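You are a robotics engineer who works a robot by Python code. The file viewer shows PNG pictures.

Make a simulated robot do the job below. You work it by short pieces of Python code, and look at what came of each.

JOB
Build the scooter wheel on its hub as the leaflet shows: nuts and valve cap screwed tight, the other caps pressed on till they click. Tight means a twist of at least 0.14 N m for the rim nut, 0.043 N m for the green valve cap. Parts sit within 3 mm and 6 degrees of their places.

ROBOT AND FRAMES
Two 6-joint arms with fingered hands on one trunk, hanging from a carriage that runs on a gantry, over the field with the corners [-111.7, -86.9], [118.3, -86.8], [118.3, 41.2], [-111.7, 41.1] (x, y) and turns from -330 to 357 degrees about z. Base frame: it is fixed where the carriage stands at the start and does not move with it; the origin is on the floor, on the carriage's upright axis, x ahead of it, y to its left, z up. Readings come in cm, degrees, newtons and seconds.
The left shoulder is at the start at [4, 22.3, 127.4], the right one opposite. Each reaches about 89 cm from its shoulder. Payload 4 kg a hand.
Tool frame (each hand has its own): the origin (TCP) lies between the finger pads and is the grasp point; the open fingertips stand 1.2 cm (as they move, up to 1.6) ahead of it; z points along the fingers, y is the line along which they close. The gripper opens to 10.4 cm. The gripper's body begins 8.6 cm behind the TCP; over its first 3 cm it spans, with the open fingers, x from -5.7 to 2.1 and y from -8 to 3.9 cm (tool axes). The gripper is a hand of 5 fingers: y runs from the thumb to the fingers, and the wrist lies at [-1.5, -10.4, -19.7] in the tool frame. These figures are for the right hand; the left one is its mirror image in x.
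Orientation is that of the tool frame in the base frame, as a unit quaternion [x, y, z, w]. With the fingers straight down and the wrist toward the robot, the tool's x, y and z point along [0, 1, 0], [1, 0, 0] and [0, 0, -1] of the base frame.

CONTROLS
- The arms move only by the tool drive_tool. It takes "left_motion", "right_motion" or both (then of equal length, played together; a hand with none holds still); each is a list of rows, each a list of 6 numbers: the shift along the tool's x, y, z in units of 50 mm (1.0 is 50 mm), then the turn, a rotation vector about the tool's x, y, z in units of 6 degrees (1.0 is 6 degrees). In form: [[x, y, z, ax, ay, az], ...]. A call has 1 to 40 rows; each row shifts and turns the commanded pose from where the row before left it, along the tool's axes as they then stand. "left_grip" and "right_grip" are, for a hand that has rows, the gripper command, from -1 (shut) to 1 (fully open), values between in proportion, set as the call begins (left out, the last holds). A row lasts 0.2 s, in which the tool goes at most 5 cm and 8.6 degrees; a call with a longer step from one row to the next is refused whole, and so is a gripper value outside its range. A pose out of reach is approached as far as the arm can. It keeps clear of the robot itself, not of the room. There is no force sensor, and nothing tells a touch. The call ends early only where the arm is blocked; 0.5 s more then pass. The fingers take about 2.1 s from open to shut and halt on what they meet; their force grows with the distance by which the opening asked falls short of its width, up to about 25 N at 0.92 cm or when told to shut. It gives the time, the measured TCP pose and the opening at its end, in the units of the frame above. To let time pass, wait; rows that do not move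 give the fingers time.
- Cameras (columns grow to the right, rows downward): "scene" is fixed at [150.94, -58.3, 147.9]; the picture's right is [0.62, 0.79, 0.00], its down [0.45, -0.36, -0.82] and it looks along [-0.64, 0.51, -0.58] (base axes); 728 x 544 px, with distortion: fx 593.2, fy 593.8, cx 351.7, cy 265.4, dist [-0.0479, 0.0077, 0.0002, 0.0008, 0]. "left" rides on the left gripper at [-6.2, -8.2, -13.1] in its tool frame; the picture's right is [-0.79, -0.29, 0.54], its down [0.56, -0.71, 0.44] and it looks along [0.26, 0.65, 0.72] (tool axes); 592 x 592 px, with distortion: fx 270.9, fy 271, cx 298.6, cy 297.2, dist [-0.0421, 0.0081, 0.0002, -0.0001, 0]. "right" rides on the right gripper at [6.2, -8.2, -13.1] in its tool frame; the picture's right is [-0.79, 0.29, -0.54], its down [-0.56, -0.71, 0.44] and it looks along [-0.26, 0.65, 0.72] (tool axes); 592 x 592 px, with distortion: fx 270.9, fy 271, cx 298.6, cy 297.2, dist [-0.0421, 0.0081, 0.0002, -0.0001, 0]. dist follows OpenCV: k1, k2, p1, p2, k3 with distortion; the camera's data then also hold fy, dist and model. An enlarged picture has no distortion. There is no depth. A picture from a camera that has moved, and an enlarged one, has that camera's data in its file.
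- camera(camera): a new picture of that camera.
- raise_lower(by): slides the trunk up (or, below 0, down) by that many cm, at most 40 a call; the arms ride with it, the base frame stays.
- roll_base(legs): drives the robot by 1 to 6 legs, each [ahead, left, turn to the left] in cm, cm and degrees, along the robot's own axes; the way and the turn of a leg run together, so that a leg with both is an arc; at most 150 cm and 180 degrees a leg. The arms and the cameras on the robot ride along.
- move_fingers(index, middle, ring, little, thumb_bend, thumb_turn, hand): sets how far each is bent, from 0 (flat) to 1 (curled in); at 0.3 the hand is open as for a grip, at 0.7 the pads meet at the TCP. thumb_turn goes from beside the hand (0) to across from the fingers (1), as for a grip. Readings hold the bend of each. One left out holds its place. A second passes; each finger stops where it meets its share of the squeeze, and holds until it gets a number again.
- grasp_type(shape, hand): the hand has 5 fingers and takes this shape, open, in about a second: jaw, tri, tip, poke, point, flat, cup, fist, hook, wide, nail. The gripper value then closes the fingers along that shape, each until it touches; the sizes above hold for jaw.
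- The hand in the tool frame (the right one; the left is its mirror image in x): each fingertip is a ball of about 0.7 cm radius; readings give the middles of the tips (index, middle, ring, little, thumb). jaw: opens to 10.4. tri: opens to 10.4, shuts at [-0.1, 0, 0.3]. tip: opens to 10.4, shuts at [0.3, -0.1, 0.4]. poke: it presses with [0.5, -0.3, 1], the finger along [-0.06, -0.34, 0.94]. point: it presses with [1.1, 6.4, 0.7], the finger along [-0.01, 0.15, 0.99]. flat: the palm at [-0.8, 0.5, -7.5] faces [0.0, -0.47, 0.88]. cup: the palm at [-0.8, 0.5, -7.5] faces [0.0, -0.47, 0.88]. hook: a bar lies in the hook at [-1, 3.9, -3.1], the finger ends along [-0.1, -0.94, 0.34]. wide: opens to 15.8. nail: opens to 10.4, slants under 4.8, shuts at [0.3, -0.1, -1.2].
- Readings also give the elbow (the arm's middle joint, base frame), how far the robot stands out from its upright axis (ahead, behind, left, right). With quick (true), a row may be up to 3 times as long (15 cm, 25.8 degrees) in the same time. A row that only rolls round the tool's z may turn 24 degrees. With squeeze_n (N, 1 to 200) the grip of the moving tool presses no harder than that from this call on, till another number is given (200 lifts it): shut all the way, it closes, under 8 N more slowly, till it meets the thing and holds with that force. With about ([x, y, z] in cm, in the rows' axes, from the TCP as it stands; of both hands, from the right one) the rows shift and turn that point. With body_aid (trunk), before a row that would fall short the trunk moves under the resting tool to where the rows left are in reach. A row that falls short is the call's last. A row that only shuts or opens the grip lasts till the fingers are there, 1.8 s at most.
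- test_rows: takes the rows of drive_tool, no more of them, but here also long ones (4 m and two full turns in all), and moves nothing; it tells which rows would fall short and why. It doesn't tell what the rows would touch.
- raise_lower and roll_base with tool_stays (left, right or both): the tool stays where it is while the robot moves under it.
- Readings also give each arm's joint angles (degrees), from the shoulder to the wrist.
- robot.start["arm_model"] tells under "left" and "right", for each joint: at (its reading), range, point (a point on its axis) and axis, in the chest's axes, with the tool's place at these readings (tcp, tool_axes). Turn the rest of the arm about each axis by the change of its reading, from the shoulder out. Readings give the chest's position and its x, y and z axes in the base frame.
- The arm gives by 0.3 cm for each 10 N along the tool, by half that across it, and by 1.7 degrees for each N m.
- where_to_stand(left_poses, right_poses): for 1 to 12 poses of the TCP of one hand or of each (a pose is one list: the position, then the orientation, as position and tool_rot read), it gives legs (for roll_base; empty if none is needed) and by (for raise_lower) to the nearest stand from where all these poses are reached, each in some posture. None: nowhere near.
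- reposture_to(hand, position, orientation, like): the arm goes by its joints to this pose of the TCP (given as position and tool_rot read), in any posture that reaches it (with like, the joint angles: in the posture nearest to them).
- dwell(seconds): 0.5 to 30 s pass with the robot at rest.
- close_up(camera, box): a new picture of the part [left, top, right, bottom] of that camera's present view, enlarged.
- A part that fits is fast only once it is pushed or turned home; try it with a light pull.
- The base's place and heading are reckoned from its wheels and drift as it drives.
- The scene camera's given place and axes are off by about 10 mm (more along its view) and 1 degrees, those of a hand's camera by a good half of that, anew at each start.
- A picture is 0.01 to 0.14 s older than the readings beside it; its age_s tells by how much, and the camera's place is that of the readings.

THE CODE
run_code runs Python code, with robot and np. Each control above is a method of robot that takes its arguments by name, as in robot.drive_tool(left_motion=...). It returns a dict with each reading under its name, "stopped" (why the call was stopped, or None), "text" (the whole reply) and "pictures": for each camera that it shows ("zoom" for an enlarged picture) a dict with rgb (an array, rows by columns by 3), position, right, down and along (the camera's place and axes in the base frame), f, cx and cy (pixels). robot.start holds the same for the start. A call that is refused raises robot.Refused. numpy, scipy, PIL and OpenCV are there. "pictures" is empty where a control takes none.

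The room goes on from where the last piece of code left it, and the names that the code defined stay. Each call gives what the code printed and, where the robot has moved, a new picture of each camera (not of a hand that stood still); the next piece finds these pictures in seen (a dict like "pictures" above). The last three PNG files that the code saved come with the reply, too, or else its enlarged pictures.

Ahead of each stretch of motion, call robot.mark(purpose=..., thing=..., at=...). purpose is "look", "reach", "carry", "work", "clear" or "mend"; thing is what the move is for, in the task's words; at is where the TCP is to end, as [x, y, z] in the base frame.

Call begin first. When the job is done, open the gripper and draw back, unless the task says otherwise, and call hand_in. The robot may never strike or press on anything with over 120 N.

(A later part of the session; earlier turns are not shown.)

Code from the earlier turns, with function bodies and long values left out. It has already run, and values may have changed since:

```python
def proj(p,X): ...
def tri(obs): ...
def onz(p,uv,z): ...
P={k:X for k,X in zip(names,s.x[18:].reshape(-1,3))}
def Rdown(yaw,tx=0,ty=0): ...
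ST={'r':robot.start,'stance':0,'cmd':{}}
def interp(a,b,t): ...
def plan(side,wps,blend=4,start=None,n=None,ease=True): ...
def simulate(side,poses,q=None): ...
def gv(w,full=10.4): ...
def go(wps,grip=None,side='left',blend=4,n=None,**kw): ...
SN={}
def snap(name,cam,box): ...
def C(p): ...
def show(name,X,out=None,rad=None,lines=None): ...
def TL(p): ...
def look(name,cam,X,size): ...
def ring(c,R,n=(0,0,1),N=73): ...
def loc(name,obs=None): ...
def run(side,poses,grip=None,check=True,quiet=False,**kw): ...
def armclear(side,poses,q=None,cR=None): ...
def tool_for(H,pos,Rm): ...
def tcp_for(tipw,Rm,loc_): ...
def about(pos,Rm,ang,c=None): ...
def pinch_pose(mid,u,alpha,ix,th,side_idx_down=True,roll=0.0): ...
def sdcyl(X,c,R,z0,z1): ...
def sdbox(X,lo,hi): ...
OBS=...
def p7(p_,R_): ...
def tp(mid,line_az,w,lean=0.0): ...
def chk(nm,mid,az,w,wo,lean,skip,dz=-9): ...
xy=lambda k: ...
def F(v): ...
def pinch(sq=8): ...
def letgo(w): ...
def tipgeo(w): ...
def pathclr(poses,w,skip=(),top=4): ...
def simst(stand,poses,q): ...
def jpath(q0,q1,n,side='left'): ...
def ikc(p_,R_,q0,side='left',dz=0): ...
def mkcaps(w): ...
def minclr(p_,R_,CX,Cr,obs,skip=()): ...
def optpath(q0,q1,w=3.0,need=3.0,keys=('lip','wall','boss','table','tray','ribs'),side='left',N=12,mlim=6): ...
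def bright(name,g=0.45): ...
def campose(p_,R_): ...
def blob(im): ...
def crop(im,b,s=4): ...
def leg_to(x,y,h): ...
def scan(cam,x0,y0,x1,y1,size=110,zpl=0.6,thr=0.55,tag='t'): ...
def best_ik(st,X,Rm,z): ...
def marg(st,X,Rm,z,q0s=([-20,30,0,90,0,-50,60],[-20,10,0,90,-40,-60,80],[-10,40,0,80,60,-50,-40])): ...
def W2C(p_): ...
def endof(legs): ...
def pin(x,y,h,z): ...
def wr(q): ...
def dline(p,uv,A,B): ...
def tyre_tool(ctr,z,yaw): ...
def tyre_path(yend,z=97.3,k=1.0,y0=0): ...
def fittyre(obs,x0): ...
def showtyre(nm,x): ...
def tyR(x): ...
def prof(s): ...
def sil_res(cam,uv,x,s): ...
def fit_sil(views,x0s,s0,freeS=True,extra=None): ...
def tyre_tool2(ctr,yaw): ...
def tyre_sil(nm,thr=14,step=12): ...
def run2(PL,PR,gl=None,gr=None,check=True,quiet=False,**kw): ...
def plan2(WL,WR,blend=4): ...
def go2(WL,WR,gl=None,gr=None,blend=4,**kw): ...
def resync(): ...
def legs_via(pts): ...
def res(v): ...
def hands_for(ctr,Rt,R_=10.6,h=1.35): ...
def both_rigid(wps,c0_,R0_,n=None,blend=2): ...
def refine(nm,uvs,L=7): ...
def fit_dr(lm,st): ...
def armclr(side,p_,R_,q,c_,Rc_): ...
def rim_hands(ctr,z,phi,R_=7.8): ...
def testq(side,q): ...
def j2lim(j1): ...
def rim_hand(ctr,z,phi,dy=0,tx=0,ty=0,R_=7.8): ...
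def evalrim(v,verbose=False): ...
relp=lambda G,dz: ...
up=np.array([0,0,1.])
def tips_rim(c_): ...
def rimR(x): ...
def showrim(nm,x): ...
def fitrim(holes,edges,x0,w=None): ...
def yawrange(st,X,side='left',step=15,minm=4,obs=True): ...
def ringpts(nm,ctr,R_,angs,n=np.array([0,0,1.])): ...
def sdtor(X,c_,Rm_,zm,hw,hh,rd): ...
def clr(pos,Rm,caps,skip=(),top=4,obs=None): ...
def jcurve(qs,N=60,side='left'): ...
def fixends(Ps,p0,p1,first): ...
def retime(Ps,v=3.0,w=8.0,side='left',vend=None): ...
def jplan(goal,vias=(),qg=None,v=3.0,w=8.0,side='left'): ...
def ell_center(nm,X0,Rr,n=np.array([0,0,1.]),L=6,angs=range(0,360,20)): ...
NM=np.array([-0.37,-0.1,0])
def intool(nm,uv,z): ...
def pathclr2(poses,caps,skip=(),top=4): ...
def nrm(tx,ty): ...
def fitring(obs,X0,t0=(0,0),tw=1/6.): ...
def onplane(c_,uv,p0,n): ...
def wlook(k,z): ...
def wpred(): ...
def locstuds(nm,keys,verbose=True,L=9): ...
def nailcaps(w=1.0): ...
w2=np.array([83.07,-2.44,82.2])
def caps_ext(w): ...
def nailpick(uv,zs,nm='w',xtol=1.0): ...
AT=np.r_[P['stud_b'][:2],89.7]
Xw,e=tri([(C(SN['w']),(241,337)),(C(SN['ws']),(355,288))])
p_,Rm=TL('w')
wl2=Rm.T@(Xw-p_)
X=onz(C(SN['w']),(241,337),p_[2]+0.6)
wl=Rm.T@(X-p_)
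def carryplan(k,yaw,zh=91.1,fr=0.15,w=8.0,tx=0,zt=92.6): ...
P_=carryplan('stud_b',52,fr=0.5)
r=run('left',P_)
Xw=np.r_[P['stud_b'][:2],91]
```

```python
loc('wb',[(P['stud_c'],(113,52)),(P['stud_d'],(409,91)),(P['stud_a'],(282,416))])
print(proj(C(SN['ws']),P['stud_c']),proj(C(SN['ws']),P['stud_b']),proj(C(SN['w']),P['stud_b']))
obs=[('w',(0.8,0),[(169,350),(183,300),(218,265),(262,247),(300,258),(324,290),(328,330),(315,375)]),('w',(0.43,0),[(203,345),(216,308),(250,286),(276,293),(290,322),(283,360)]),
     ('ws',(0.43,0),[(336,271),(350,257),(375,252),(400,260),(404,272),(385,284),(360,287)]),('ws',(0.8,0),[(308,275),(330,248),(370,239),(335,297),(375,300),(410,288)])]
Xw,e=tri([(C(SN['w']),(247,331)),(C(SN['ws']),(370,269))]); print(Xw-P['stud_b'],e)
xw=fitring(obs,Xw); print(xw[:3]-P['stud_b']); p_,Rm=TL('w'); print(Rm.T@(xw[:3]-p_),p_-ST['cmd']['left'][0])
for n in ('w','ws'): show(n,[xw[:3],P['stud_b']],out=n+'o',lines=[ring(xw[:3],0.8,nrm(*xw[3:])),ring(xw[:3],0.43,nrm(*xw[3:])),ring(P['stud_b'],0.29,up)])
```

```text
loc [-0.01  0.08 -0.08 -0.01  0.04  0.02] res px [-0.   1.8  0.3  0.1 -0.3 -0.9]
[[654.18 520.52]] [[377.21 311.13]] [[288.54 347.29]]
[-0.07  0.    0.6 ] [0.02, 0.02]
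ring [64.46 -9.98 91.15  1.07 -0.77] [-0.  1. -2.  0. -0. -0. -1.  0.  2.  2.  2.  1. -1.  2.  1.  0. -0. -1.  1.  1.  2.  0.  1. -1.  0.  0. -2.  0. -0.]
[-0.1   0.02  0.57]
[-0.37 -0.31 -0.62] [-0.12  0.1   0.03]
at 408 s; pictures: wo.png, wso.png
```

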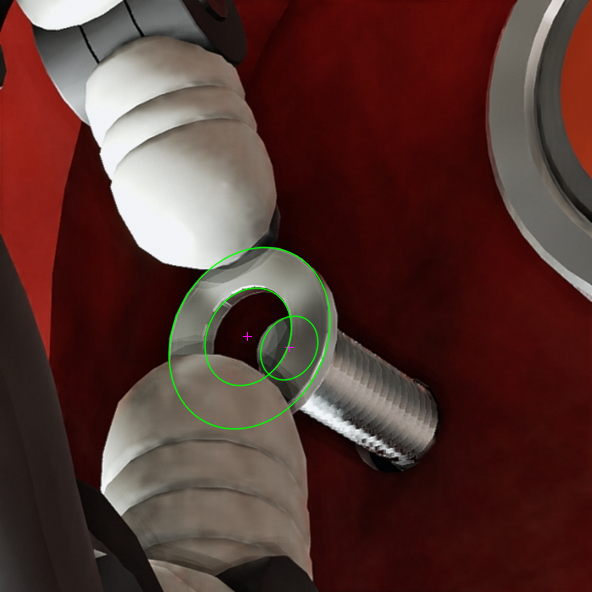

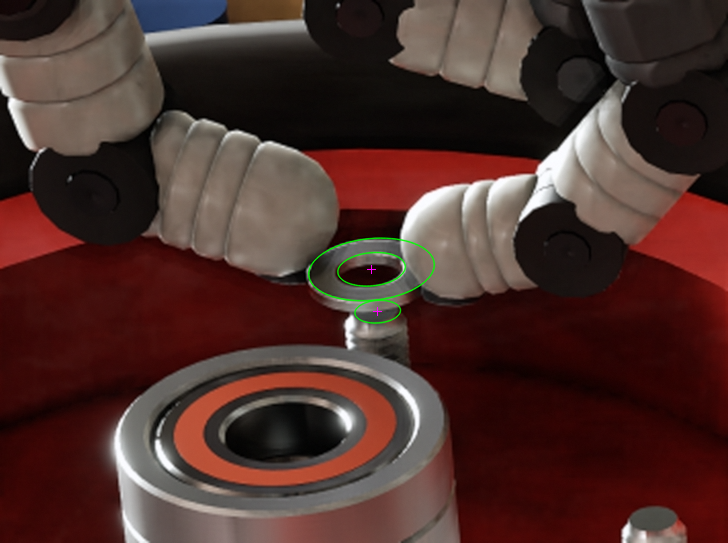

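```python
c_=ST['cmd']['left']; wl=Rm.T@(xw[:3]-p_)
r=go([(c_[0]+[0.08,-0.01,-0.2],c_[1],0.2),(c_[0]+[0.08,-0.01,-0.9],c_[1],0.25)],blend=0.05); print(r['left_fingertips'])
snap('w','left',[265,290,355,380]); look('ws','scene',Xw,50)
```

```text
left t 409.0 pos [64.39 -9.54 89.62] yaw 52.2 dev [-0.17  0.09  0.02] rot dev [0.   0.   0.19] w 0.87 q [-26.   6.   0. 112. -30. -94. 104.] chest z 143.14
[[-0.66, 0.84, -1.19], [0.98, -0.3, -5.64], [2.68, -0.51, -6.45], [4.21, -0.77, -6.8], [-0.17, -1.42, -1.39]]
at 409 s; pictures: scene, left, w.png, ws.png
```

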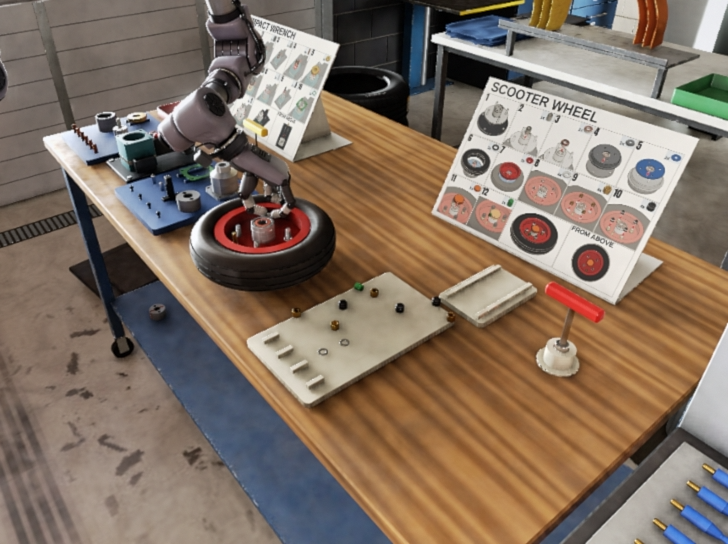

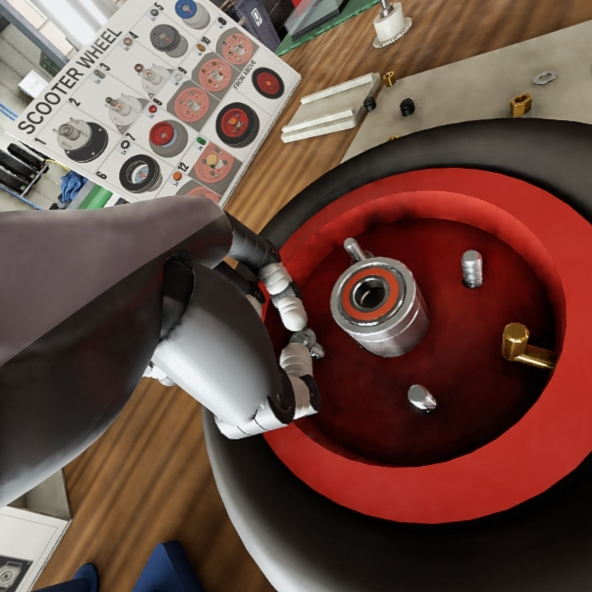

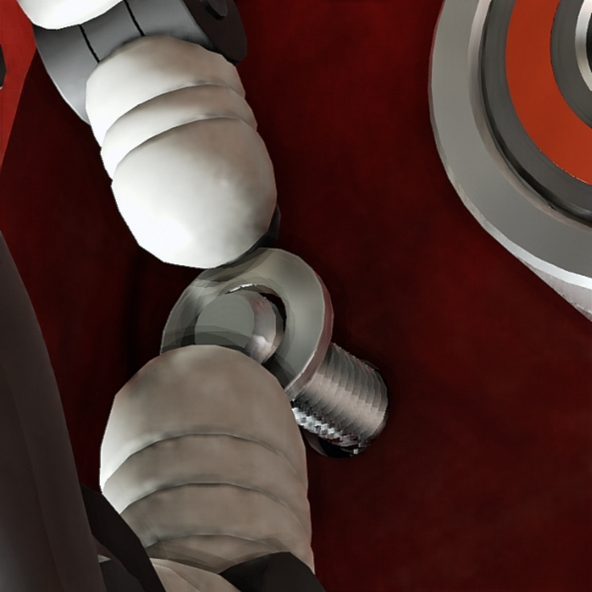

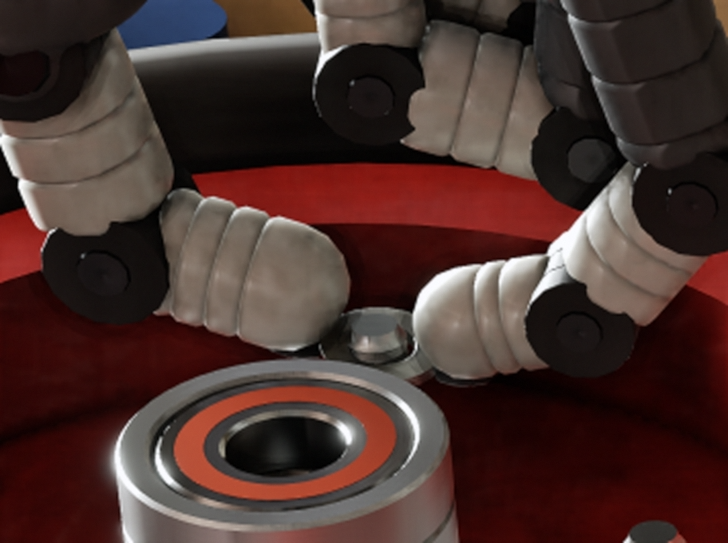

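```python
robot.mark(purpose='clear',thing='washer',at=F(ST['cmd']['left'][0]+[0,0,3]))
letgo(2.0); snap('w','left',[265,290,355,380])
OBS['valve']=('c',P['valve'][:2].copy(),0.38,89.2,91.46); OBS['valveh']=('b',(67.45,-20.4,89.0),(68.15,-18.6,89.8))
for k in ('stud_a','stud_d'):
    for y in range(-180,180,15):
        R_=Rdown(y); p_=np.r_[P[k][:2],90.27]-R_@wl
        a=clr(p_,R_,nailcaps(0.8),skip=('stud'+k[-1],),top=1)[0]; b=clr(p_,R_,nailcaps(1.6),skip=('stud'+k[-1],),top=1)[0]
        if a[0]>-0.1: print(k,y,a,b,ikc(p_,R_,[-30,20,0,100,0,-60,y+45 if y<120 else y-315])[0].round())
for k,X in (('w3',P['wash3']),('w4',P['wash4'])):
    for y in range(-90,91,15):
        R_=Rdown(y); p_=np.r_[X[:2],82.5]-R_@NM; q,ok,m=ikc(p_,R_,[0,40,0,50,0,-40,y+45]); print(k,y,clr(p_,R_,nailcaps(2.7),skip=('tray','table'),top=1),q.round(),ok)
```

```text
stud_a -60 (0.08, 'rlip', 'idx') (-0.12, 'rlip', 'idx') [-40.  32.   0. 120.  20. -39.   8.]
stud_a -45 (0.21, 'valve', 'idx') (0.05, 'valve', 'idx') [-39.  25.   0. 120.   5. -43.  23.]
stud_a -15 (-0.02, 'valve', 'idx') (-0.16, 'valve', 'idx') [-35.  11.   0. 118. -19. -55.  49.]
stud_a 0 (-0.07, 'boss', 'mid') (-0.13, 'rlip', 'th') [-32.   5.   0. 116. -28. -63.  61.]
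stud_a 105 (-0.07, 'rlip', 'th') (-0.13, 'rlip', 'th') [  -3.    3.    0.   97.  -16. -115.  147.]
stud_a 120 (0.11, 'rlip', 'th') (0.03, 'rlip', 'th') [  -1.    9.    0.   99.    5. -115. -172.]
stud_a 135 (-0.08, 'valve', 'th') (-0.22, 'valve', 'th') [  -0.   12.    0.  100.   17. -115. -172.]
stud_a 165 (-0.05, 'valve', 'th') (-0.12, 'valve', 'th') [  -3.   23.    0.  101.   51. -115. -132.]
stud_d -165 (-0.07, 'rlip', 'th') (-0.13, 'rlip', 'th') [  -0.   36.    0.   91.   70. -105. -111.]
stud_d -150 (0.11, 'rlip', 'th') (-0.05, 'valve', 'idx') [ -5.  41.   0.  93.  77. -93. -99.]
stud_d -120 (0.03, 'valve', 'idx') (-0.08, 'valve', 'idx') [-17.  49.   0. 101.  83. -66. -74.]
stud_d -105 (0.22, 'rlip', 'idx') (-0.06, 'rlip', 'idx') [-24.  51.   0. 105.  79. -52. -59.]
stud_d 60 (0.02, 'valve', 'th') (-0.04, 'valve', 'th') [  -8.    6.    0.   98.  -30. -102.  106.]
stud_d 75 (0.06, 'rlip', 'th') (-0.01, 'rlip', 'th') [  -4.    6.    0.   94.  -26. -110.  118.]
stud_d 90 (-0.08, 'rlip', 'th') (-0.14, 'rlip', 'th') [   0.    8.    0.   91.  -19. -115.  132.]
w3 -90 [(1.28, 'ribs', 'idx')] [  40.   36.    0.   13.   73.  -69. -102.] False
w3 -75 [(1.28, 'ribs', 'idx')] [ 35.  37.   0.  18.  76. -57. -88.] False
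w3 -60 [(1.53, 'ribs', 'idx')] [ 24.  37.   0.  34.  72. -46. -64.] True
w3 -45 [(0.72, 'nut3', 'th')] [ 14.  36.   0.  50.  57. -37. -32.] True
w3 -30 [(-0.22, 'nut3', 'th')] [ 10.  33.   0.  55.  35. -33.  -1.] True
w3 -15 [(-0.86, 'nut3', 'th')] [  9.  30.   0.  55.  14. -34.  28.] True
w3 0 [(-0.86, 'nut3', 'th')] [ 10.  27.   0.  53.  -2. -39.  51.] True
w3 15 [(-0.04, 'nut3', 'th')] [ 14.  24.   0.  50. -12. -46.  69.] True
w3 30 [(0.8, 'nut3', 'th')] [ 18.  22.   0.  44. -18. -54.  83.] True
w3 45 [(1.47, 'nut3', 'th')] [ 25.  21.   0.  34. -21. -59.  96.] True
w3 60 [(1.17, 'nut3', 'ring')] [ 40.  19.   0.   9. -27. -57. 112.] True
w3 75 [(0.97, 'nut3', 'ring')] [ 31.  19.   0.  30. -16. -77. 115.] False
w3 90 [(0.77, 'nut3', 'ring')] [ 47.  18.   0.   2. -17. -72. 127.] False
w4 -90 [(-1.05, 'ribs', 'idx')] [  43.   33.    0.   10.   70.  -66. -101.] False
w4 -75 [(-1.07, 'ribs', 'idx')] [ 33.  34.   0.  26.  72. -55. -81.] False
w4 -60 [(-1.03, 'ribs', 'idx')] [ 25.  34.   0.  37.  66. -45. -58.] True
w4 -45 [(-0.99, 'ribs', 'idx')] [ 16.  32.   0.  50.  49. -37. -27.] True
w4 -30 [(-0.76, 'ribs', 'idx')] [ 13.  29.   0.  54.  28. -34.   2.] True
w4 -15 [(-0.01, 'ribs', 'idx')] [ 13.  26.   0.  53.   9. -35.  30.] True
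w4 0 [(0.92, 'ribs', 'idx')] [ 14.  23.   0.  51.  -6. -40.  52.] True
w4 15 [(0.66, 'ribs', 'th')] [ 17.  21.   0.  47. -16. -47.  70.] True
w4 30 [(-0.32, 'ribs', 'th')] [ 23.  19.   0.  40. -22. -54.  85.] True
w4 45 [(-0.76, 'ribs', 'th')] [ 30.  17.   0.  28. -26. -59.  99.] True
w4 60 [(-0.91, 'ribs', 'th')] [ 62.  17.   0.   2. -43. -41. 128.] False
w4 75 [(-1.0, 'ribs', 'th')] [ 47.  16.   0.   2. -24. -66. 122.] False
w4 90 [(-1.0, 'ribs', 'th')] [ 49.  16.   0.   2. -18. -74. 130.] False
at 411 s; pictures: scene, left, w.png
```

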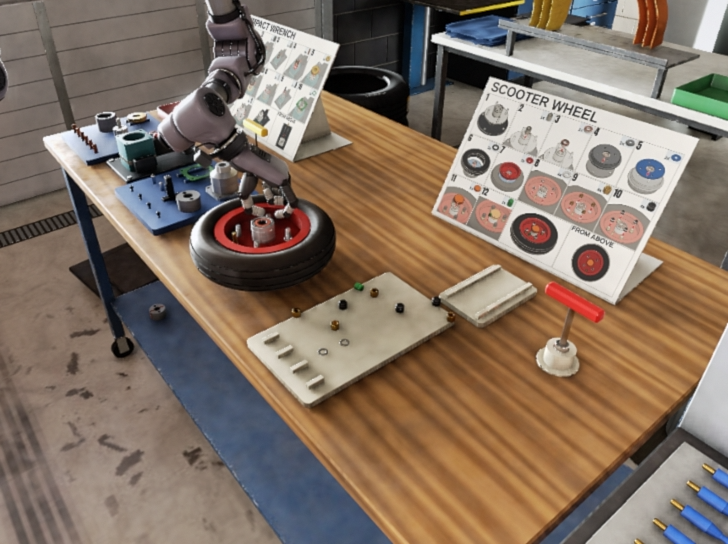

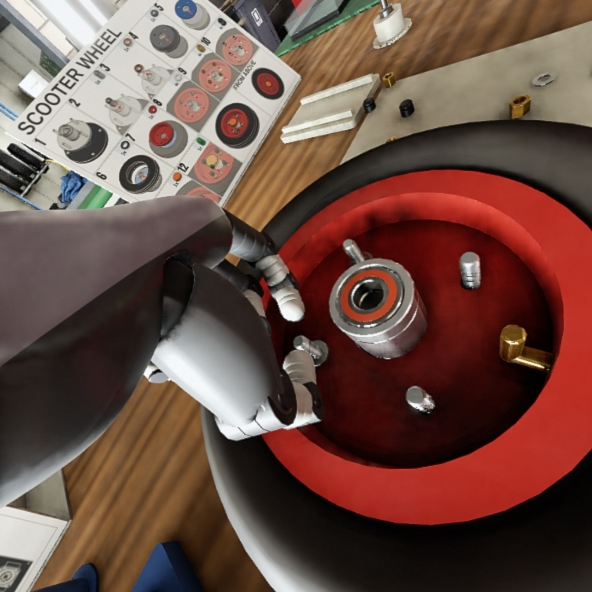

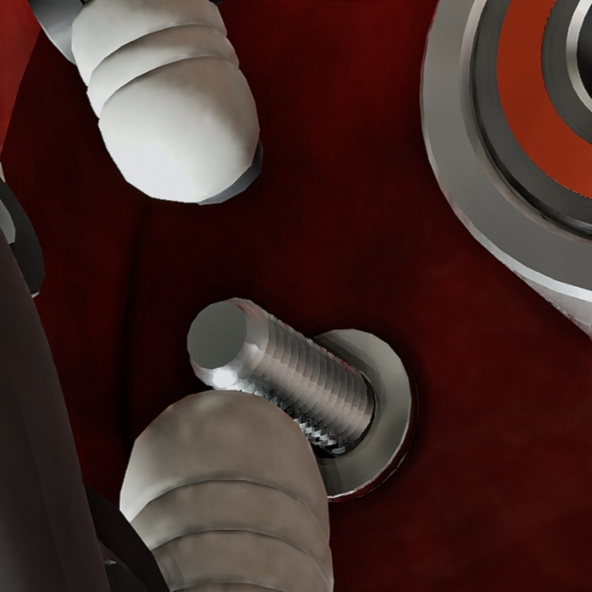

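```python
for k,ys,txs in (('stud_d',(60,64,68,72),(0,4,8)),('stud_a',(-58,-54,-50,-46),(0,-4,-8))):
    for y in ys:
        print(k,y,[ (tx,clr(np.r_[P[k][:2],90.27]-Rdown(y,tx)@wl,Rdown(y,tx),nailcaps(0.8),skip=('stud'+k[-1],),top=1)[0][:2],clr(np.r_[P[k][:2],90.27]-Rdown(y,tx)@wl,Rdown(y,tx),nailcaps(1.8),skip=('stud'+k[-1],),top=1)[0][0]) for tx in txs])
w3=P['wash3']; R_=Rdown(42); g=W2C(np.r_[w3[:2],82.9]-R_@NM); c_=ST['cmd']['left']
P_=plan('left',[(c_[0]+[0,0,3.2],c_[1],1.5),(np.r_[g[:2]+[-8,1],93],R_,4),(g+[0,0,3],R_,3),(g,R_,0.9)],blend=3)
print(len(P_),simulate('left',P_),pathclr2(P_,nailcaps(2.7),top=6))
robot.mark(purpose='reach',thing='washer',at=F(g))
r=run('left',P_,grip=gv(2.7),squeeze_n=5); print(r['left_fingertips'])
snap('w','left',[250,270,360,400]); look('ws','scene',w3+[0,0,1],70)
```

```text
stud_d 60 [(0, (0.02, 'valve'), -0.05), (4, (0.12, 'valve'), 0.04), (8, (0.01, 'boss'), 0.01)]
stud_d 64 [(0, (0.23, 'valve'), 0.15), (4, (0.11, 'boss'), 0.11), (8, (-0.1, 'boss'), -0.1)]
stud_d 68 [(0, (0.2, 'rlip'), 0.06), (4, (0.11, 'boss'), 0.11), (8, (-0.13, 'boss'), -0.13)]
stud_d 72 [(0, (0.11, 'rlip'), 0.01), (4, (0.07, 'boss'), 0.07), (8, (-0.13, 'boss'), -0.13)]
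stud_a -58 [(0, (0.09, 'valve'), -0.12), (-4, (0.28, 'rlip'), 0.09), (-8, (0.45, 'rlip'), 0.31)]
stud_a -54 [(0, (0.09, 'valve'), -0.01), (-4, (0.34, 'valve'), 0.18), (-8, (0.54, 'rlip'), 0.39)]
stud_a -50 [(0, (0.12, 'valve'), 0.12), (-4, (0.38, 'valve'), 0.29), (-8, (0.64, 'rlip'), 0.48)]
stud_a -46 [(0, (0.19, 'valve'), 0.07), (-4, (0.42, 'valve'), 0.17), (-8, (0.56, 'valve'), 0.28)]
15 {'ok': True, 'margin': np.float64(15.0), 'jump': np.float64(11.4), 'elbow_z': 111, 'q': array([ 23.,  21.,   0.,  38., -20., -60.,  93.])} [(0.37, 'tray', 'th'), (0.88, 'rlip', 'idx'), (1.04, 'studb', 'th'), (1.33, 'nut3', 'th'), (1.37, 'table', 'th'), (1.59, 'tyre', 'ring')]
left t 413.9 pos [ 94.07 -15.02  82.81] yaw 41.9 dev [-0.2  -0.01 -0.09] rot dev [ 0.05  0.1  -0.05] w 2.58 q [ 23.  21.   0.  39. -20. -60.  93.] chest z 142.95
[[-0.81, 1.99, -1.2], [0.98, -0.39, -4.65], [2.55, -0.71, -5.59], [4.17, -1.04, -6.23], [-0.04, -2.12, -1.37]]
at 414 s; pictures: scene, left, w.png, ws.png
```

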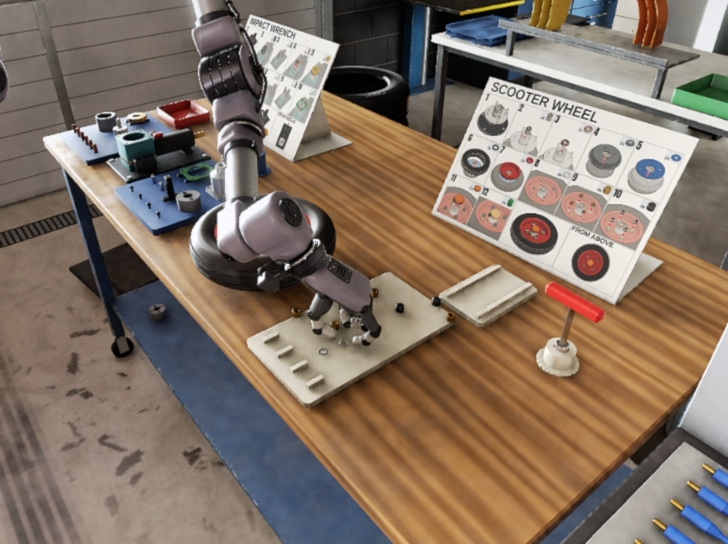

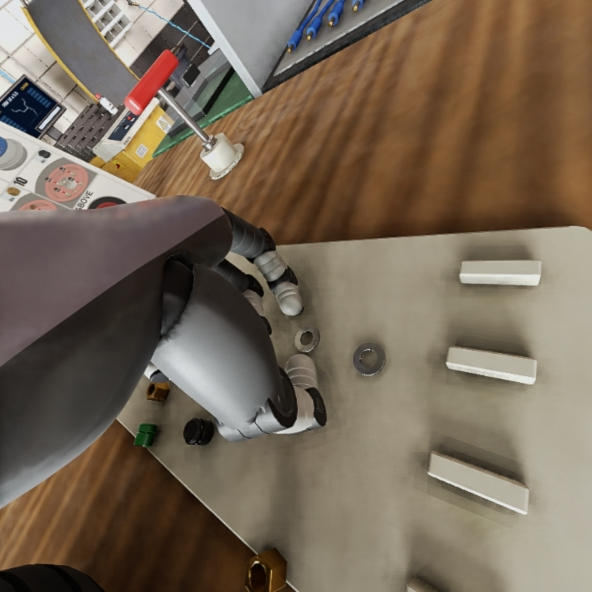

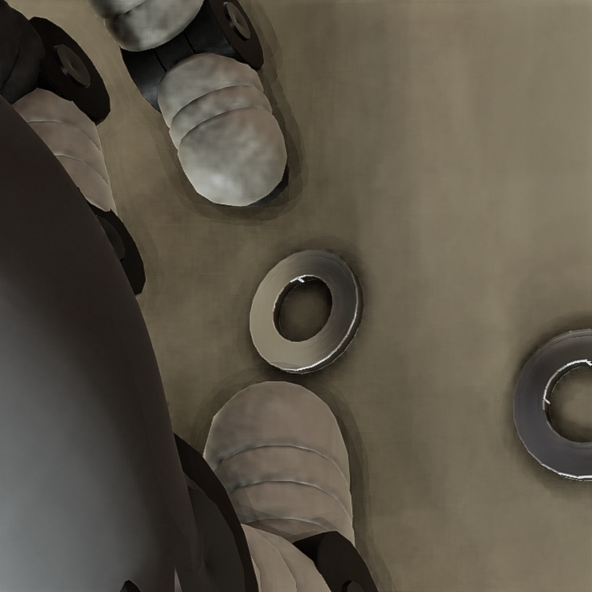

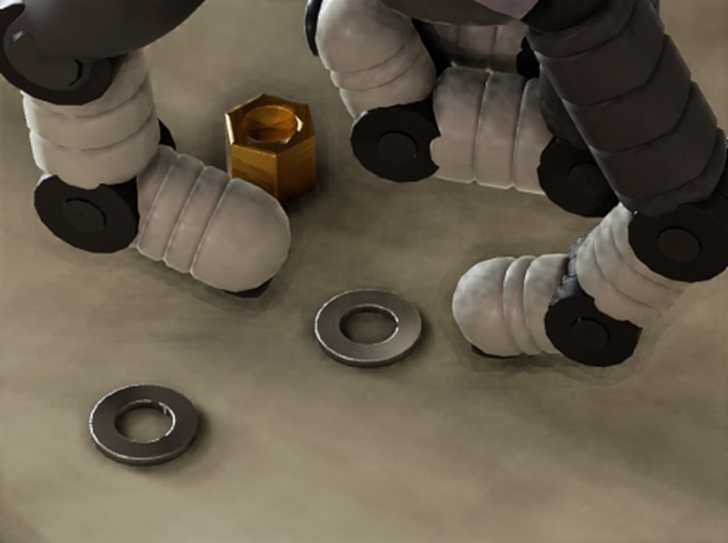

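```python
snap('n3','left',[110,350,260,500]); snap('ribs','left',[400,220,592,592-60])
AT=np.r_[P['stud_d'][:2],89.7]
nailpick((303,309),83.02)
snap('w','left',[265,290,355,380]); look('ws','scene',w3+[0,0,3],70)
```

```text
[-0.54 -0.09 -0.33] [ 0.12 -0.12  0.  ]
left t 415.1 pos [ 94.35 -15.17  82.44] yaw 41.7 dev [-0.04 -0.04  0.12] rot dev [ 0.26  0.01 -0.26] w 2.65 q [ 24.  21.   0.  36. -21. -58.  93.] chest z 142.96
left t 415.8 pos [ 94.35 -15.18  82.4 ] yaw 41.8 dev [-0.04 -0.05  0.08] rot dev [ 0.21 -0.09 -0.16] w 1.84 q [ 24.  21.   0.  36. -21. -58.  94.] chest z 142.95
tips [-0.71, 1.29, -1.24] [0.02, -1.58, -1.41]
left t 417.1 pos [ 94.35 -15.1   85.6 ] yaw 41.8 dev [-0.04  0.03  0.08] rot dev [ 0.15  0.06 -0.16] w 0.88 q [ 20.  22.   0.  48. -17. -66.  90.] chest z 142.94
[[-0.72, 1.04, -1.13], [1.03, -0.4, -5.3], [2.63, -0.62, -6.27], [4.16, -0.98, -6.71], [0.08, -1.52, -1.38]]
at 417 s; pictures: scene, left, ribs.png, w.png, ws.png
```

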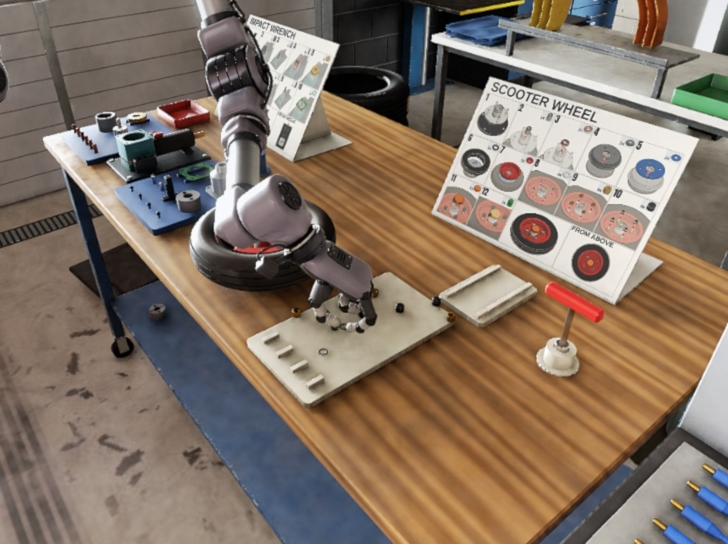

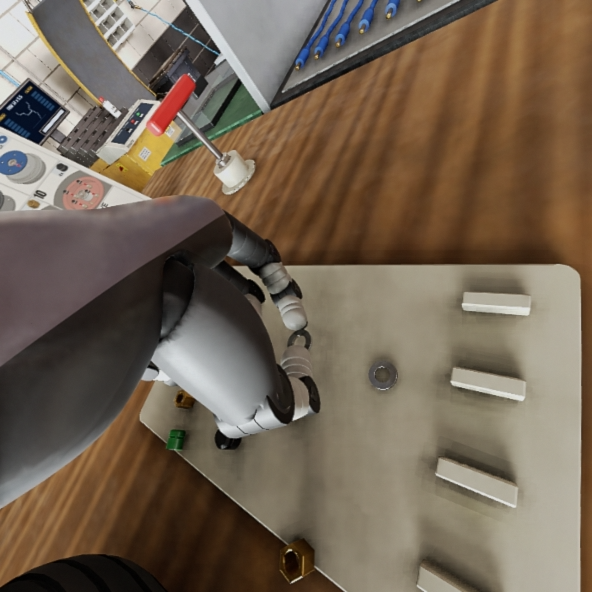

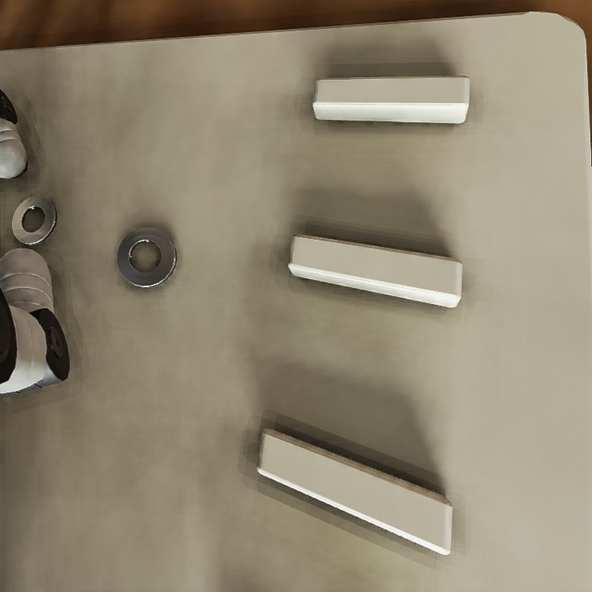

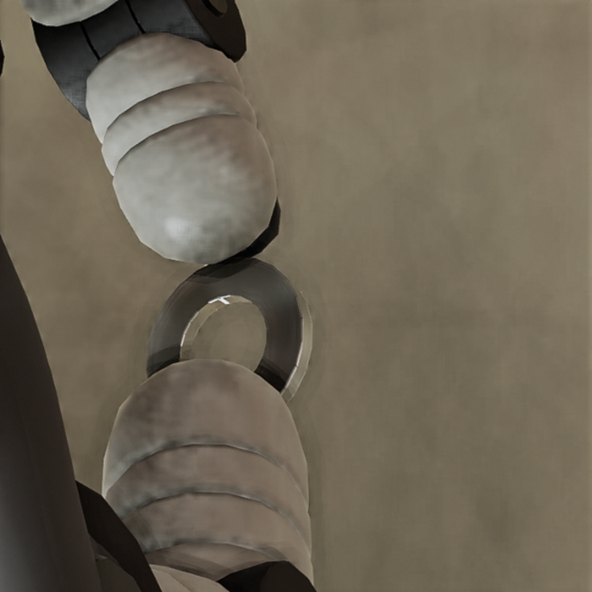

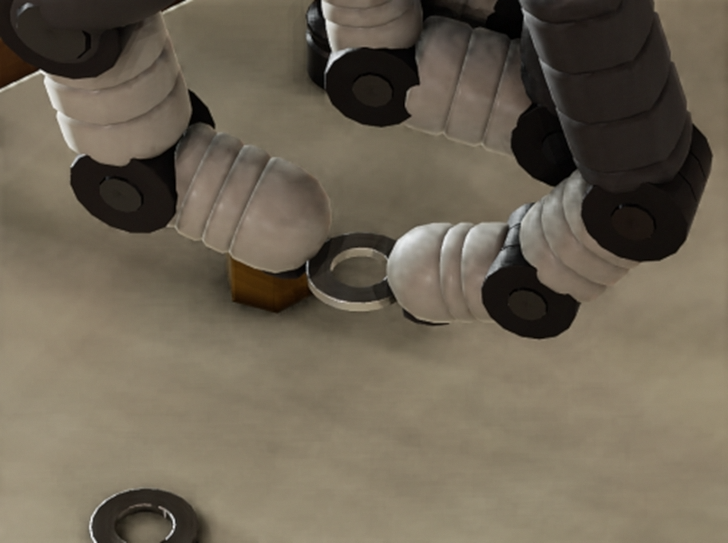

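```python
p_,Rm=TL('w'); wl=intool('w',(224,342),p_[2]+0.62); print(wl)
for uv in ((316,80),(468,78),(295,236),(461,261),(263,430),(451,503)): print(onz(C(SN['ribs']),uv,83.75).round(2),end=' ')
print()
R_=Rdown(65); hv=W2C(np.r_[P['stud_d'][:2],91.15]-R_@wl); c_=ST['cmd']['left']
P_=plan('left',[(np.r_[c_[0][:2]+[-7,0],93.0],Rdown(50),2.6),(hv+[0,0,2.3],R_,2.6),(hv,R_,0.7)],blend=3); print(len(P_),simulate('left',P_),pathclr2(P_,nailcaps(0.8),top=6),clr(hv-[0,0,0.88],R_,nailcaps(0.8),skip=('studd',)))
r=run('left',P_); print(r['left_fingertips'])
snap('w','left',[265,290,355,380]); Xw=np.r_[P['stud_d'][:2],91]; look('ws','scene',Xw,50); snap('wb','left',[150,200,450,500])
```

```text
[-0.15 -0.24 -0.62]
[ 98.97 -22.66  83.75] [ 98.96 -25.4   83.75] [ 94.98 -22.72  83.75] [ 95.01 -25.41  83.75] [ 91.03 -22.68  83.75] [ 91.04 -25.41  83.75] 
14 {'ok': True, 'margin': np.float64(5.8), 'jump': np.float64(9.5), 'elbow_z': 109, 'q': array([  -6.,    6.,    0.,   98.,  -29., -106.,  109.])} [(0.74, 'studd', 'th'), (0.82, 'valve', 'th'), (0.95, 'rlip', 'th'), (1.17, 'boss', 'mid'), (1.74, 'tyre', 'th'), (2.09, 'valveh', 'th')] [(0.15, 'rlip', 'th'), (0.33, 'boss', 'ring'), (0.48, 'valve', 'th'), (1.16, 'tyre', 'th')]
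left t 420.4 pos [ 71.06 -16.21  90.63] yaw 64.9 dev [0.09 0.02 0.1 ] rot dev [ 0.05  0.22 -0.07] w 0.88 q [  -6.    6.    0.   98.  -28. -106.  109.] chest z 142.95
[[-0.72, 0.93, -1.21], [0.95, -0.32, -5.77], [2.77, -0.44, -6.37], [4.25, -0.79, -6.92], [0.08, -1.52, -1.38]]
at 420 s; pictures: scene, left, w.png, ws.png, wb.png
```

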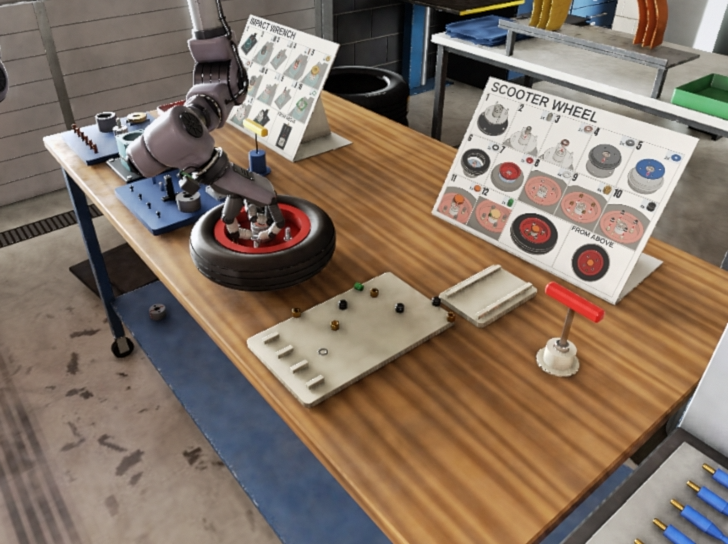

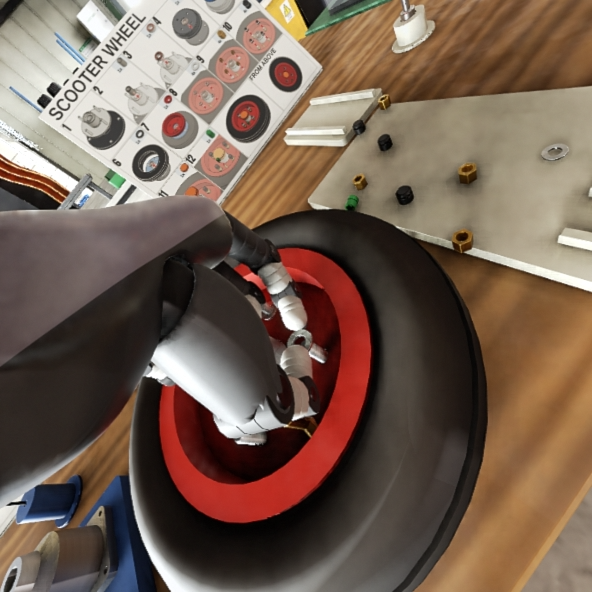

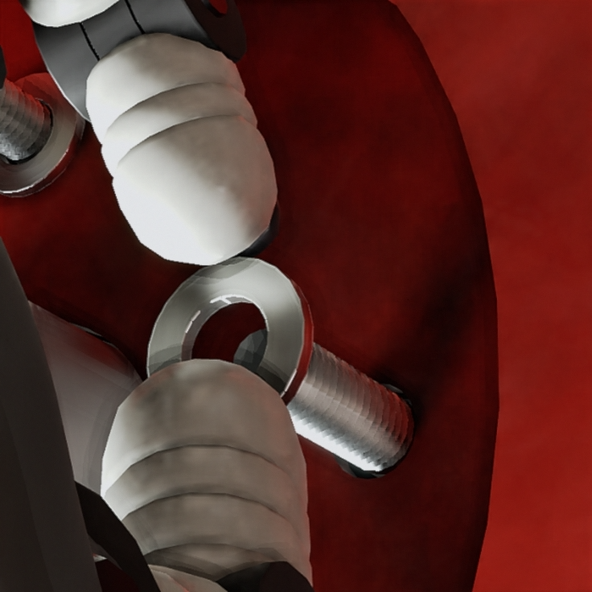

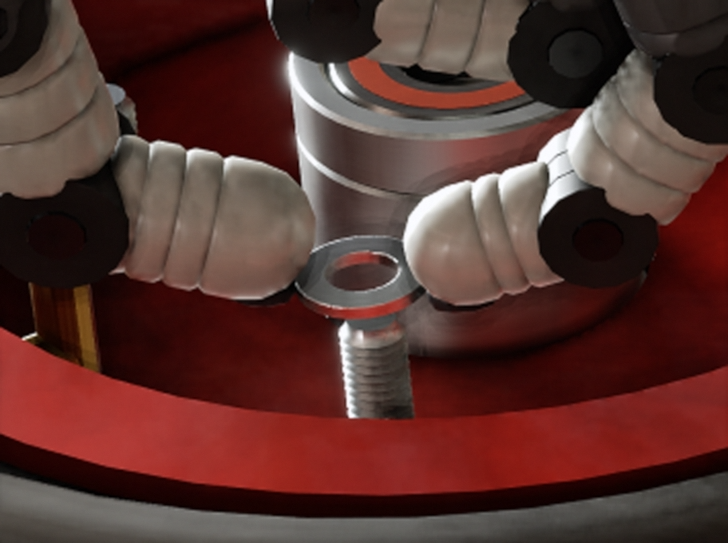

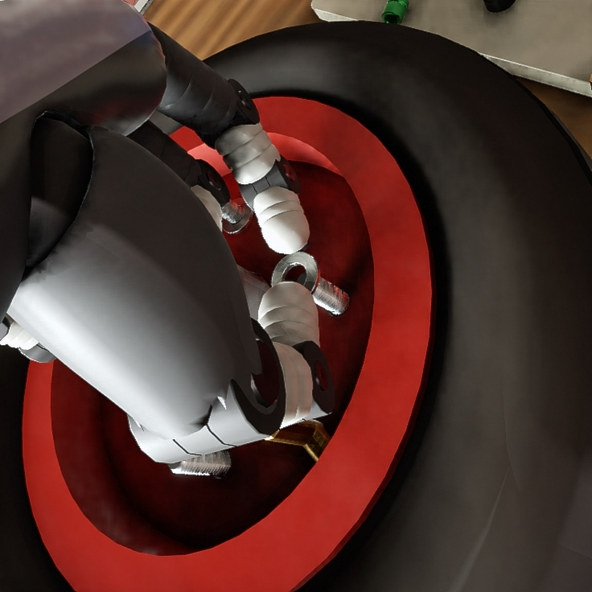

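```python
Xs,e1=tri([(C(SN['w']),(264,360)),(C(SN['ws']),(371,322))]); Xw,e2=tri([(C(SN['w']),(225,343)),(C(SN['ws']),(362,271))]); d=Xw-Xs; print(Xs-P['stud_d'],Xw-P['stud_d'],d,e1,e2)
print(proj(C(SN['w']),P['stud_d']),proj(C(SN['ws']),P['stud_d']))
if np.linalg.norm(d[:2])<0.16:
    c_=ST['cmd']['left']; dd=np.r_[-d[:2]*0.9,0]
    r=go([(c_[0]+dd+[0,0,-0.2],c_[1],0.2),(c_[0]+dd+[0,0,-(d[2]+0.27)],c_[1],0.25)],blend=0.05); print(r['left_fingertips'])
    snap('w','left',[265,290,355,380]); look('ws','scene',np.r_[P['stud_d'][:2],91],50)
```

```text
[ 0.01  0.02 -0.  ] [-0.03 -0.03  0.69] [-0.04 -0.05  0.7 ] [0.05, 0.05] [0.02, 0.02]
[[268.75 365.17]] [[371.41 318.99]]
left t 421.8 pos [ 70.99 -16.23  89.55] yaw 64.9 dev [-0.02 -0.05 -0.01] rot dev [ 0.05  0.22 -0.07] w 0.88 q [  -6.    6.    0.   96.  -28. -105.  110.] chest z 142.95
[[-0.68, 1.01, -1.07], [0.95, -0.32, -5.77], [2.77, -0.44, -6.37], [4.25, -0.79, -6.92], [-0.26, -1.51, -1.35]]
at 422 s; pictures: scene, left, w.png, ws.png
```

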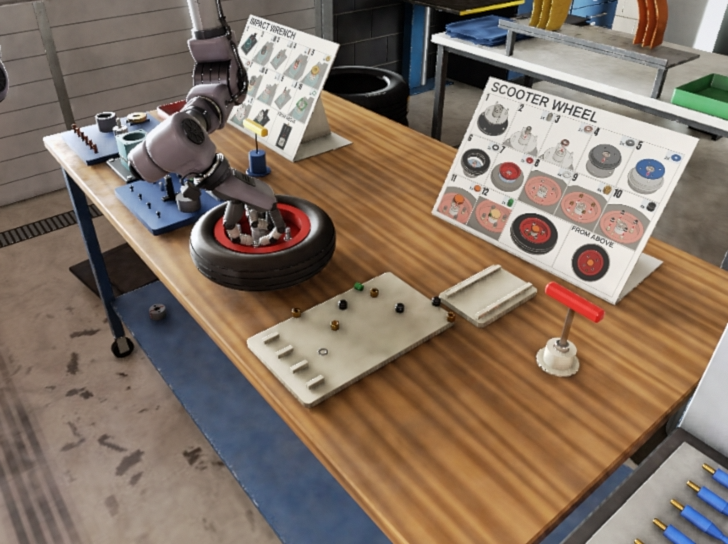

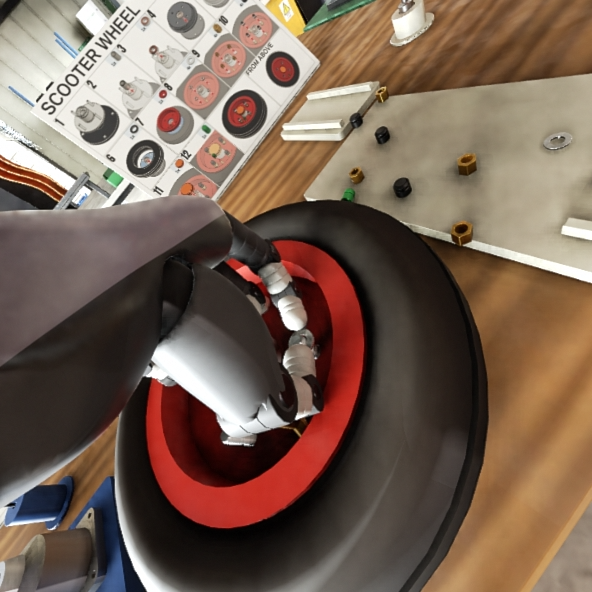

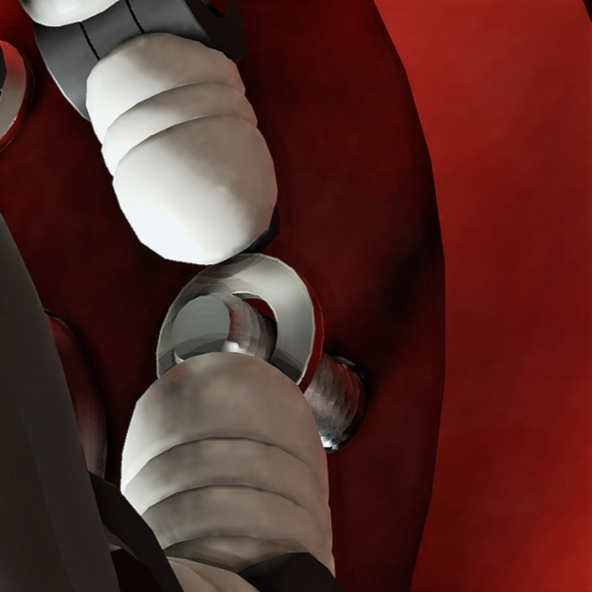

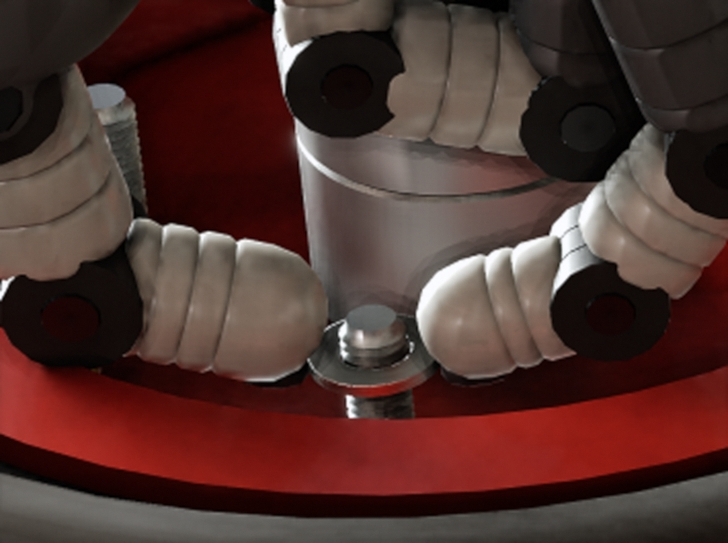

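```python
robot.mark(purpose='clear',thing='washer',at=F(ST['cmd']['left'][0]+[0,0,3]))
letgo(1.9); snap('w0','left',[265,290,355,380])
OBS.pop('ribs',None)
for x in (87,91,95,99): OBS['rib%d'%x]=('b',(x-0.42,-25.45,83),(x+0.42,-22.6,83.8))
w4=P['wash4']; R_=Rdown(-15); g=W2C(np.r_[w4[:2],82.88]-R_@NM); c_=ST['cmd']['left']
P_=plan('left',[(c_[0]+[0,0,3.0],c_[1],1.5),(np.r_[g[:2]+[-6,1],92.5],Rdown(10),3.5,8.4),(g+[0,0,3],R_,3,8.4),(g,R_,0.9)],blend=2.5)
print(len(P_),simulate('left',P_),pathclr2(P_[2:],nailcaps(2.7),top=6))
robot.mark(purpose='reach',thing='washer',at=F(g))
r=run('left',P_[:2],quiet=True); r=run('left',P_[2:],grip=gv(2.7),squeeze_n=5); print(r['left_fingertips'])
snap('w','left',[250,270,360,400])
```

```text
15 {'ok': True, 'margin': np.float64(6.7), 'jump': np.float64(11.9), 'elbow_z': 109, 'q': array([ 12.,  26.,   0.,  55.,   9., -37.,  30.])} [(0.35, 'tray', 'th'), (1.35, 'table', 'th'), (1.56, 'rib99', 'idx'), (1.81, 'rib95', 'idx'), (1.85, 'tyre', 'th'), (1.89, 'nut3', 'th')]
cmd resync [ 0.02 -0.11  0.12] [0.   0.   0.05]
left t 427.0 pos [ 94.18 -18.86  82.87] yaw -15.1 dev [-0.08  0.04 -0.01] rot dev [ 0.16 -0.02 -0.11] w 2.54 q [ 12.  26.   0.  56.   9. -37.  30.] chest z 142.95
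[[-0.75, 2.02, -1.09], [1.14, -0.39, -4.7], [2.58, -0.7, -5.41], [4.26, -0.97, -6.21], [-0.08, -2.04, -1.33]]
at 427 s; pictures: scene, left, w0.png, w.png
```

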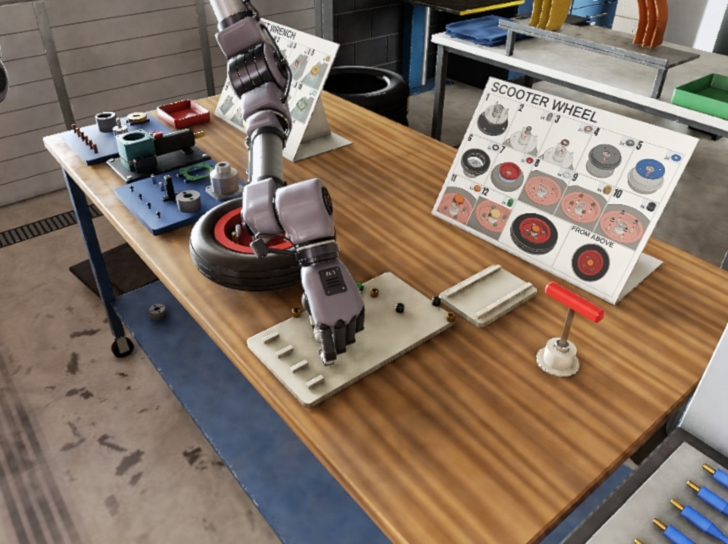

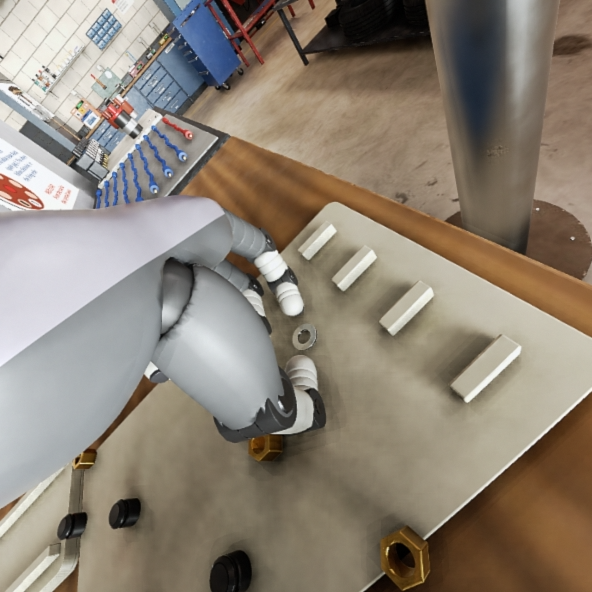

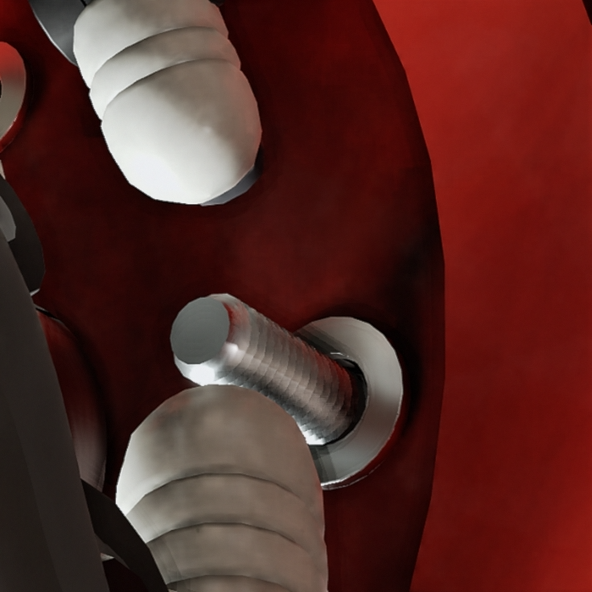

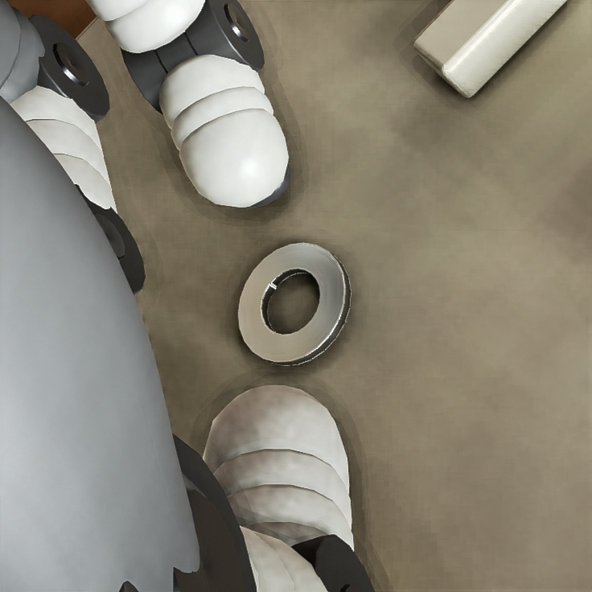

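```python
snap('n2','left',[350,500,460,592]); snap('n3b','left',[220,410,310,490])
AT=np.r_[P['stud_a'][:2],89.7]
nailpick((290,301),83.02)
snap('w','left',[265,290,355,380])
```

```text
[-0.4   0.14 -0.29] [ 0.22 -0.09  0.  ]
left t 428.3 pos [ 94.5  -18.96  82.52] yaw -15.1 dev [0.01 0.03 0.2 ] rot dev [-0.02 -0.16 -0.11] w 2.58 q [ 13.  26.   0.  53.   9. -35.  29.] chest z 142.95
left t 429.0 pos [ 94.46 -18.98  82.47] yaw -15.1 dev [-0.03  0.01  0.15] rot dev [-0.02 -0.16 -0.11] w 1.78 q [ 13.  26.   0.  53.   9. -35.  29.] chest z 142.95
tips [-0.69, 1.2, -1.14] [-0.03, -1.58, -1.35]
left t 430.3 pos [ 94.38 -18.92  85.45] yaw -15.0 dev [-0.11  0.07 -0.07] rot dev [ 0.16 -0.02  0.05] w 0.76 q [ 10.  28.   0.  62.  10. -42.  31.] chest z 142.94
[[-0.73, 0.89, -1.25], [0.99, -0.28, -5.4], [2.59, -0.61, -6.19], [4.27, -1.01, -6.69], [0.05, -1.51, -1.32]]
at 430 s; pictures: scene, left, n2.png, n3b.png, w.png
```

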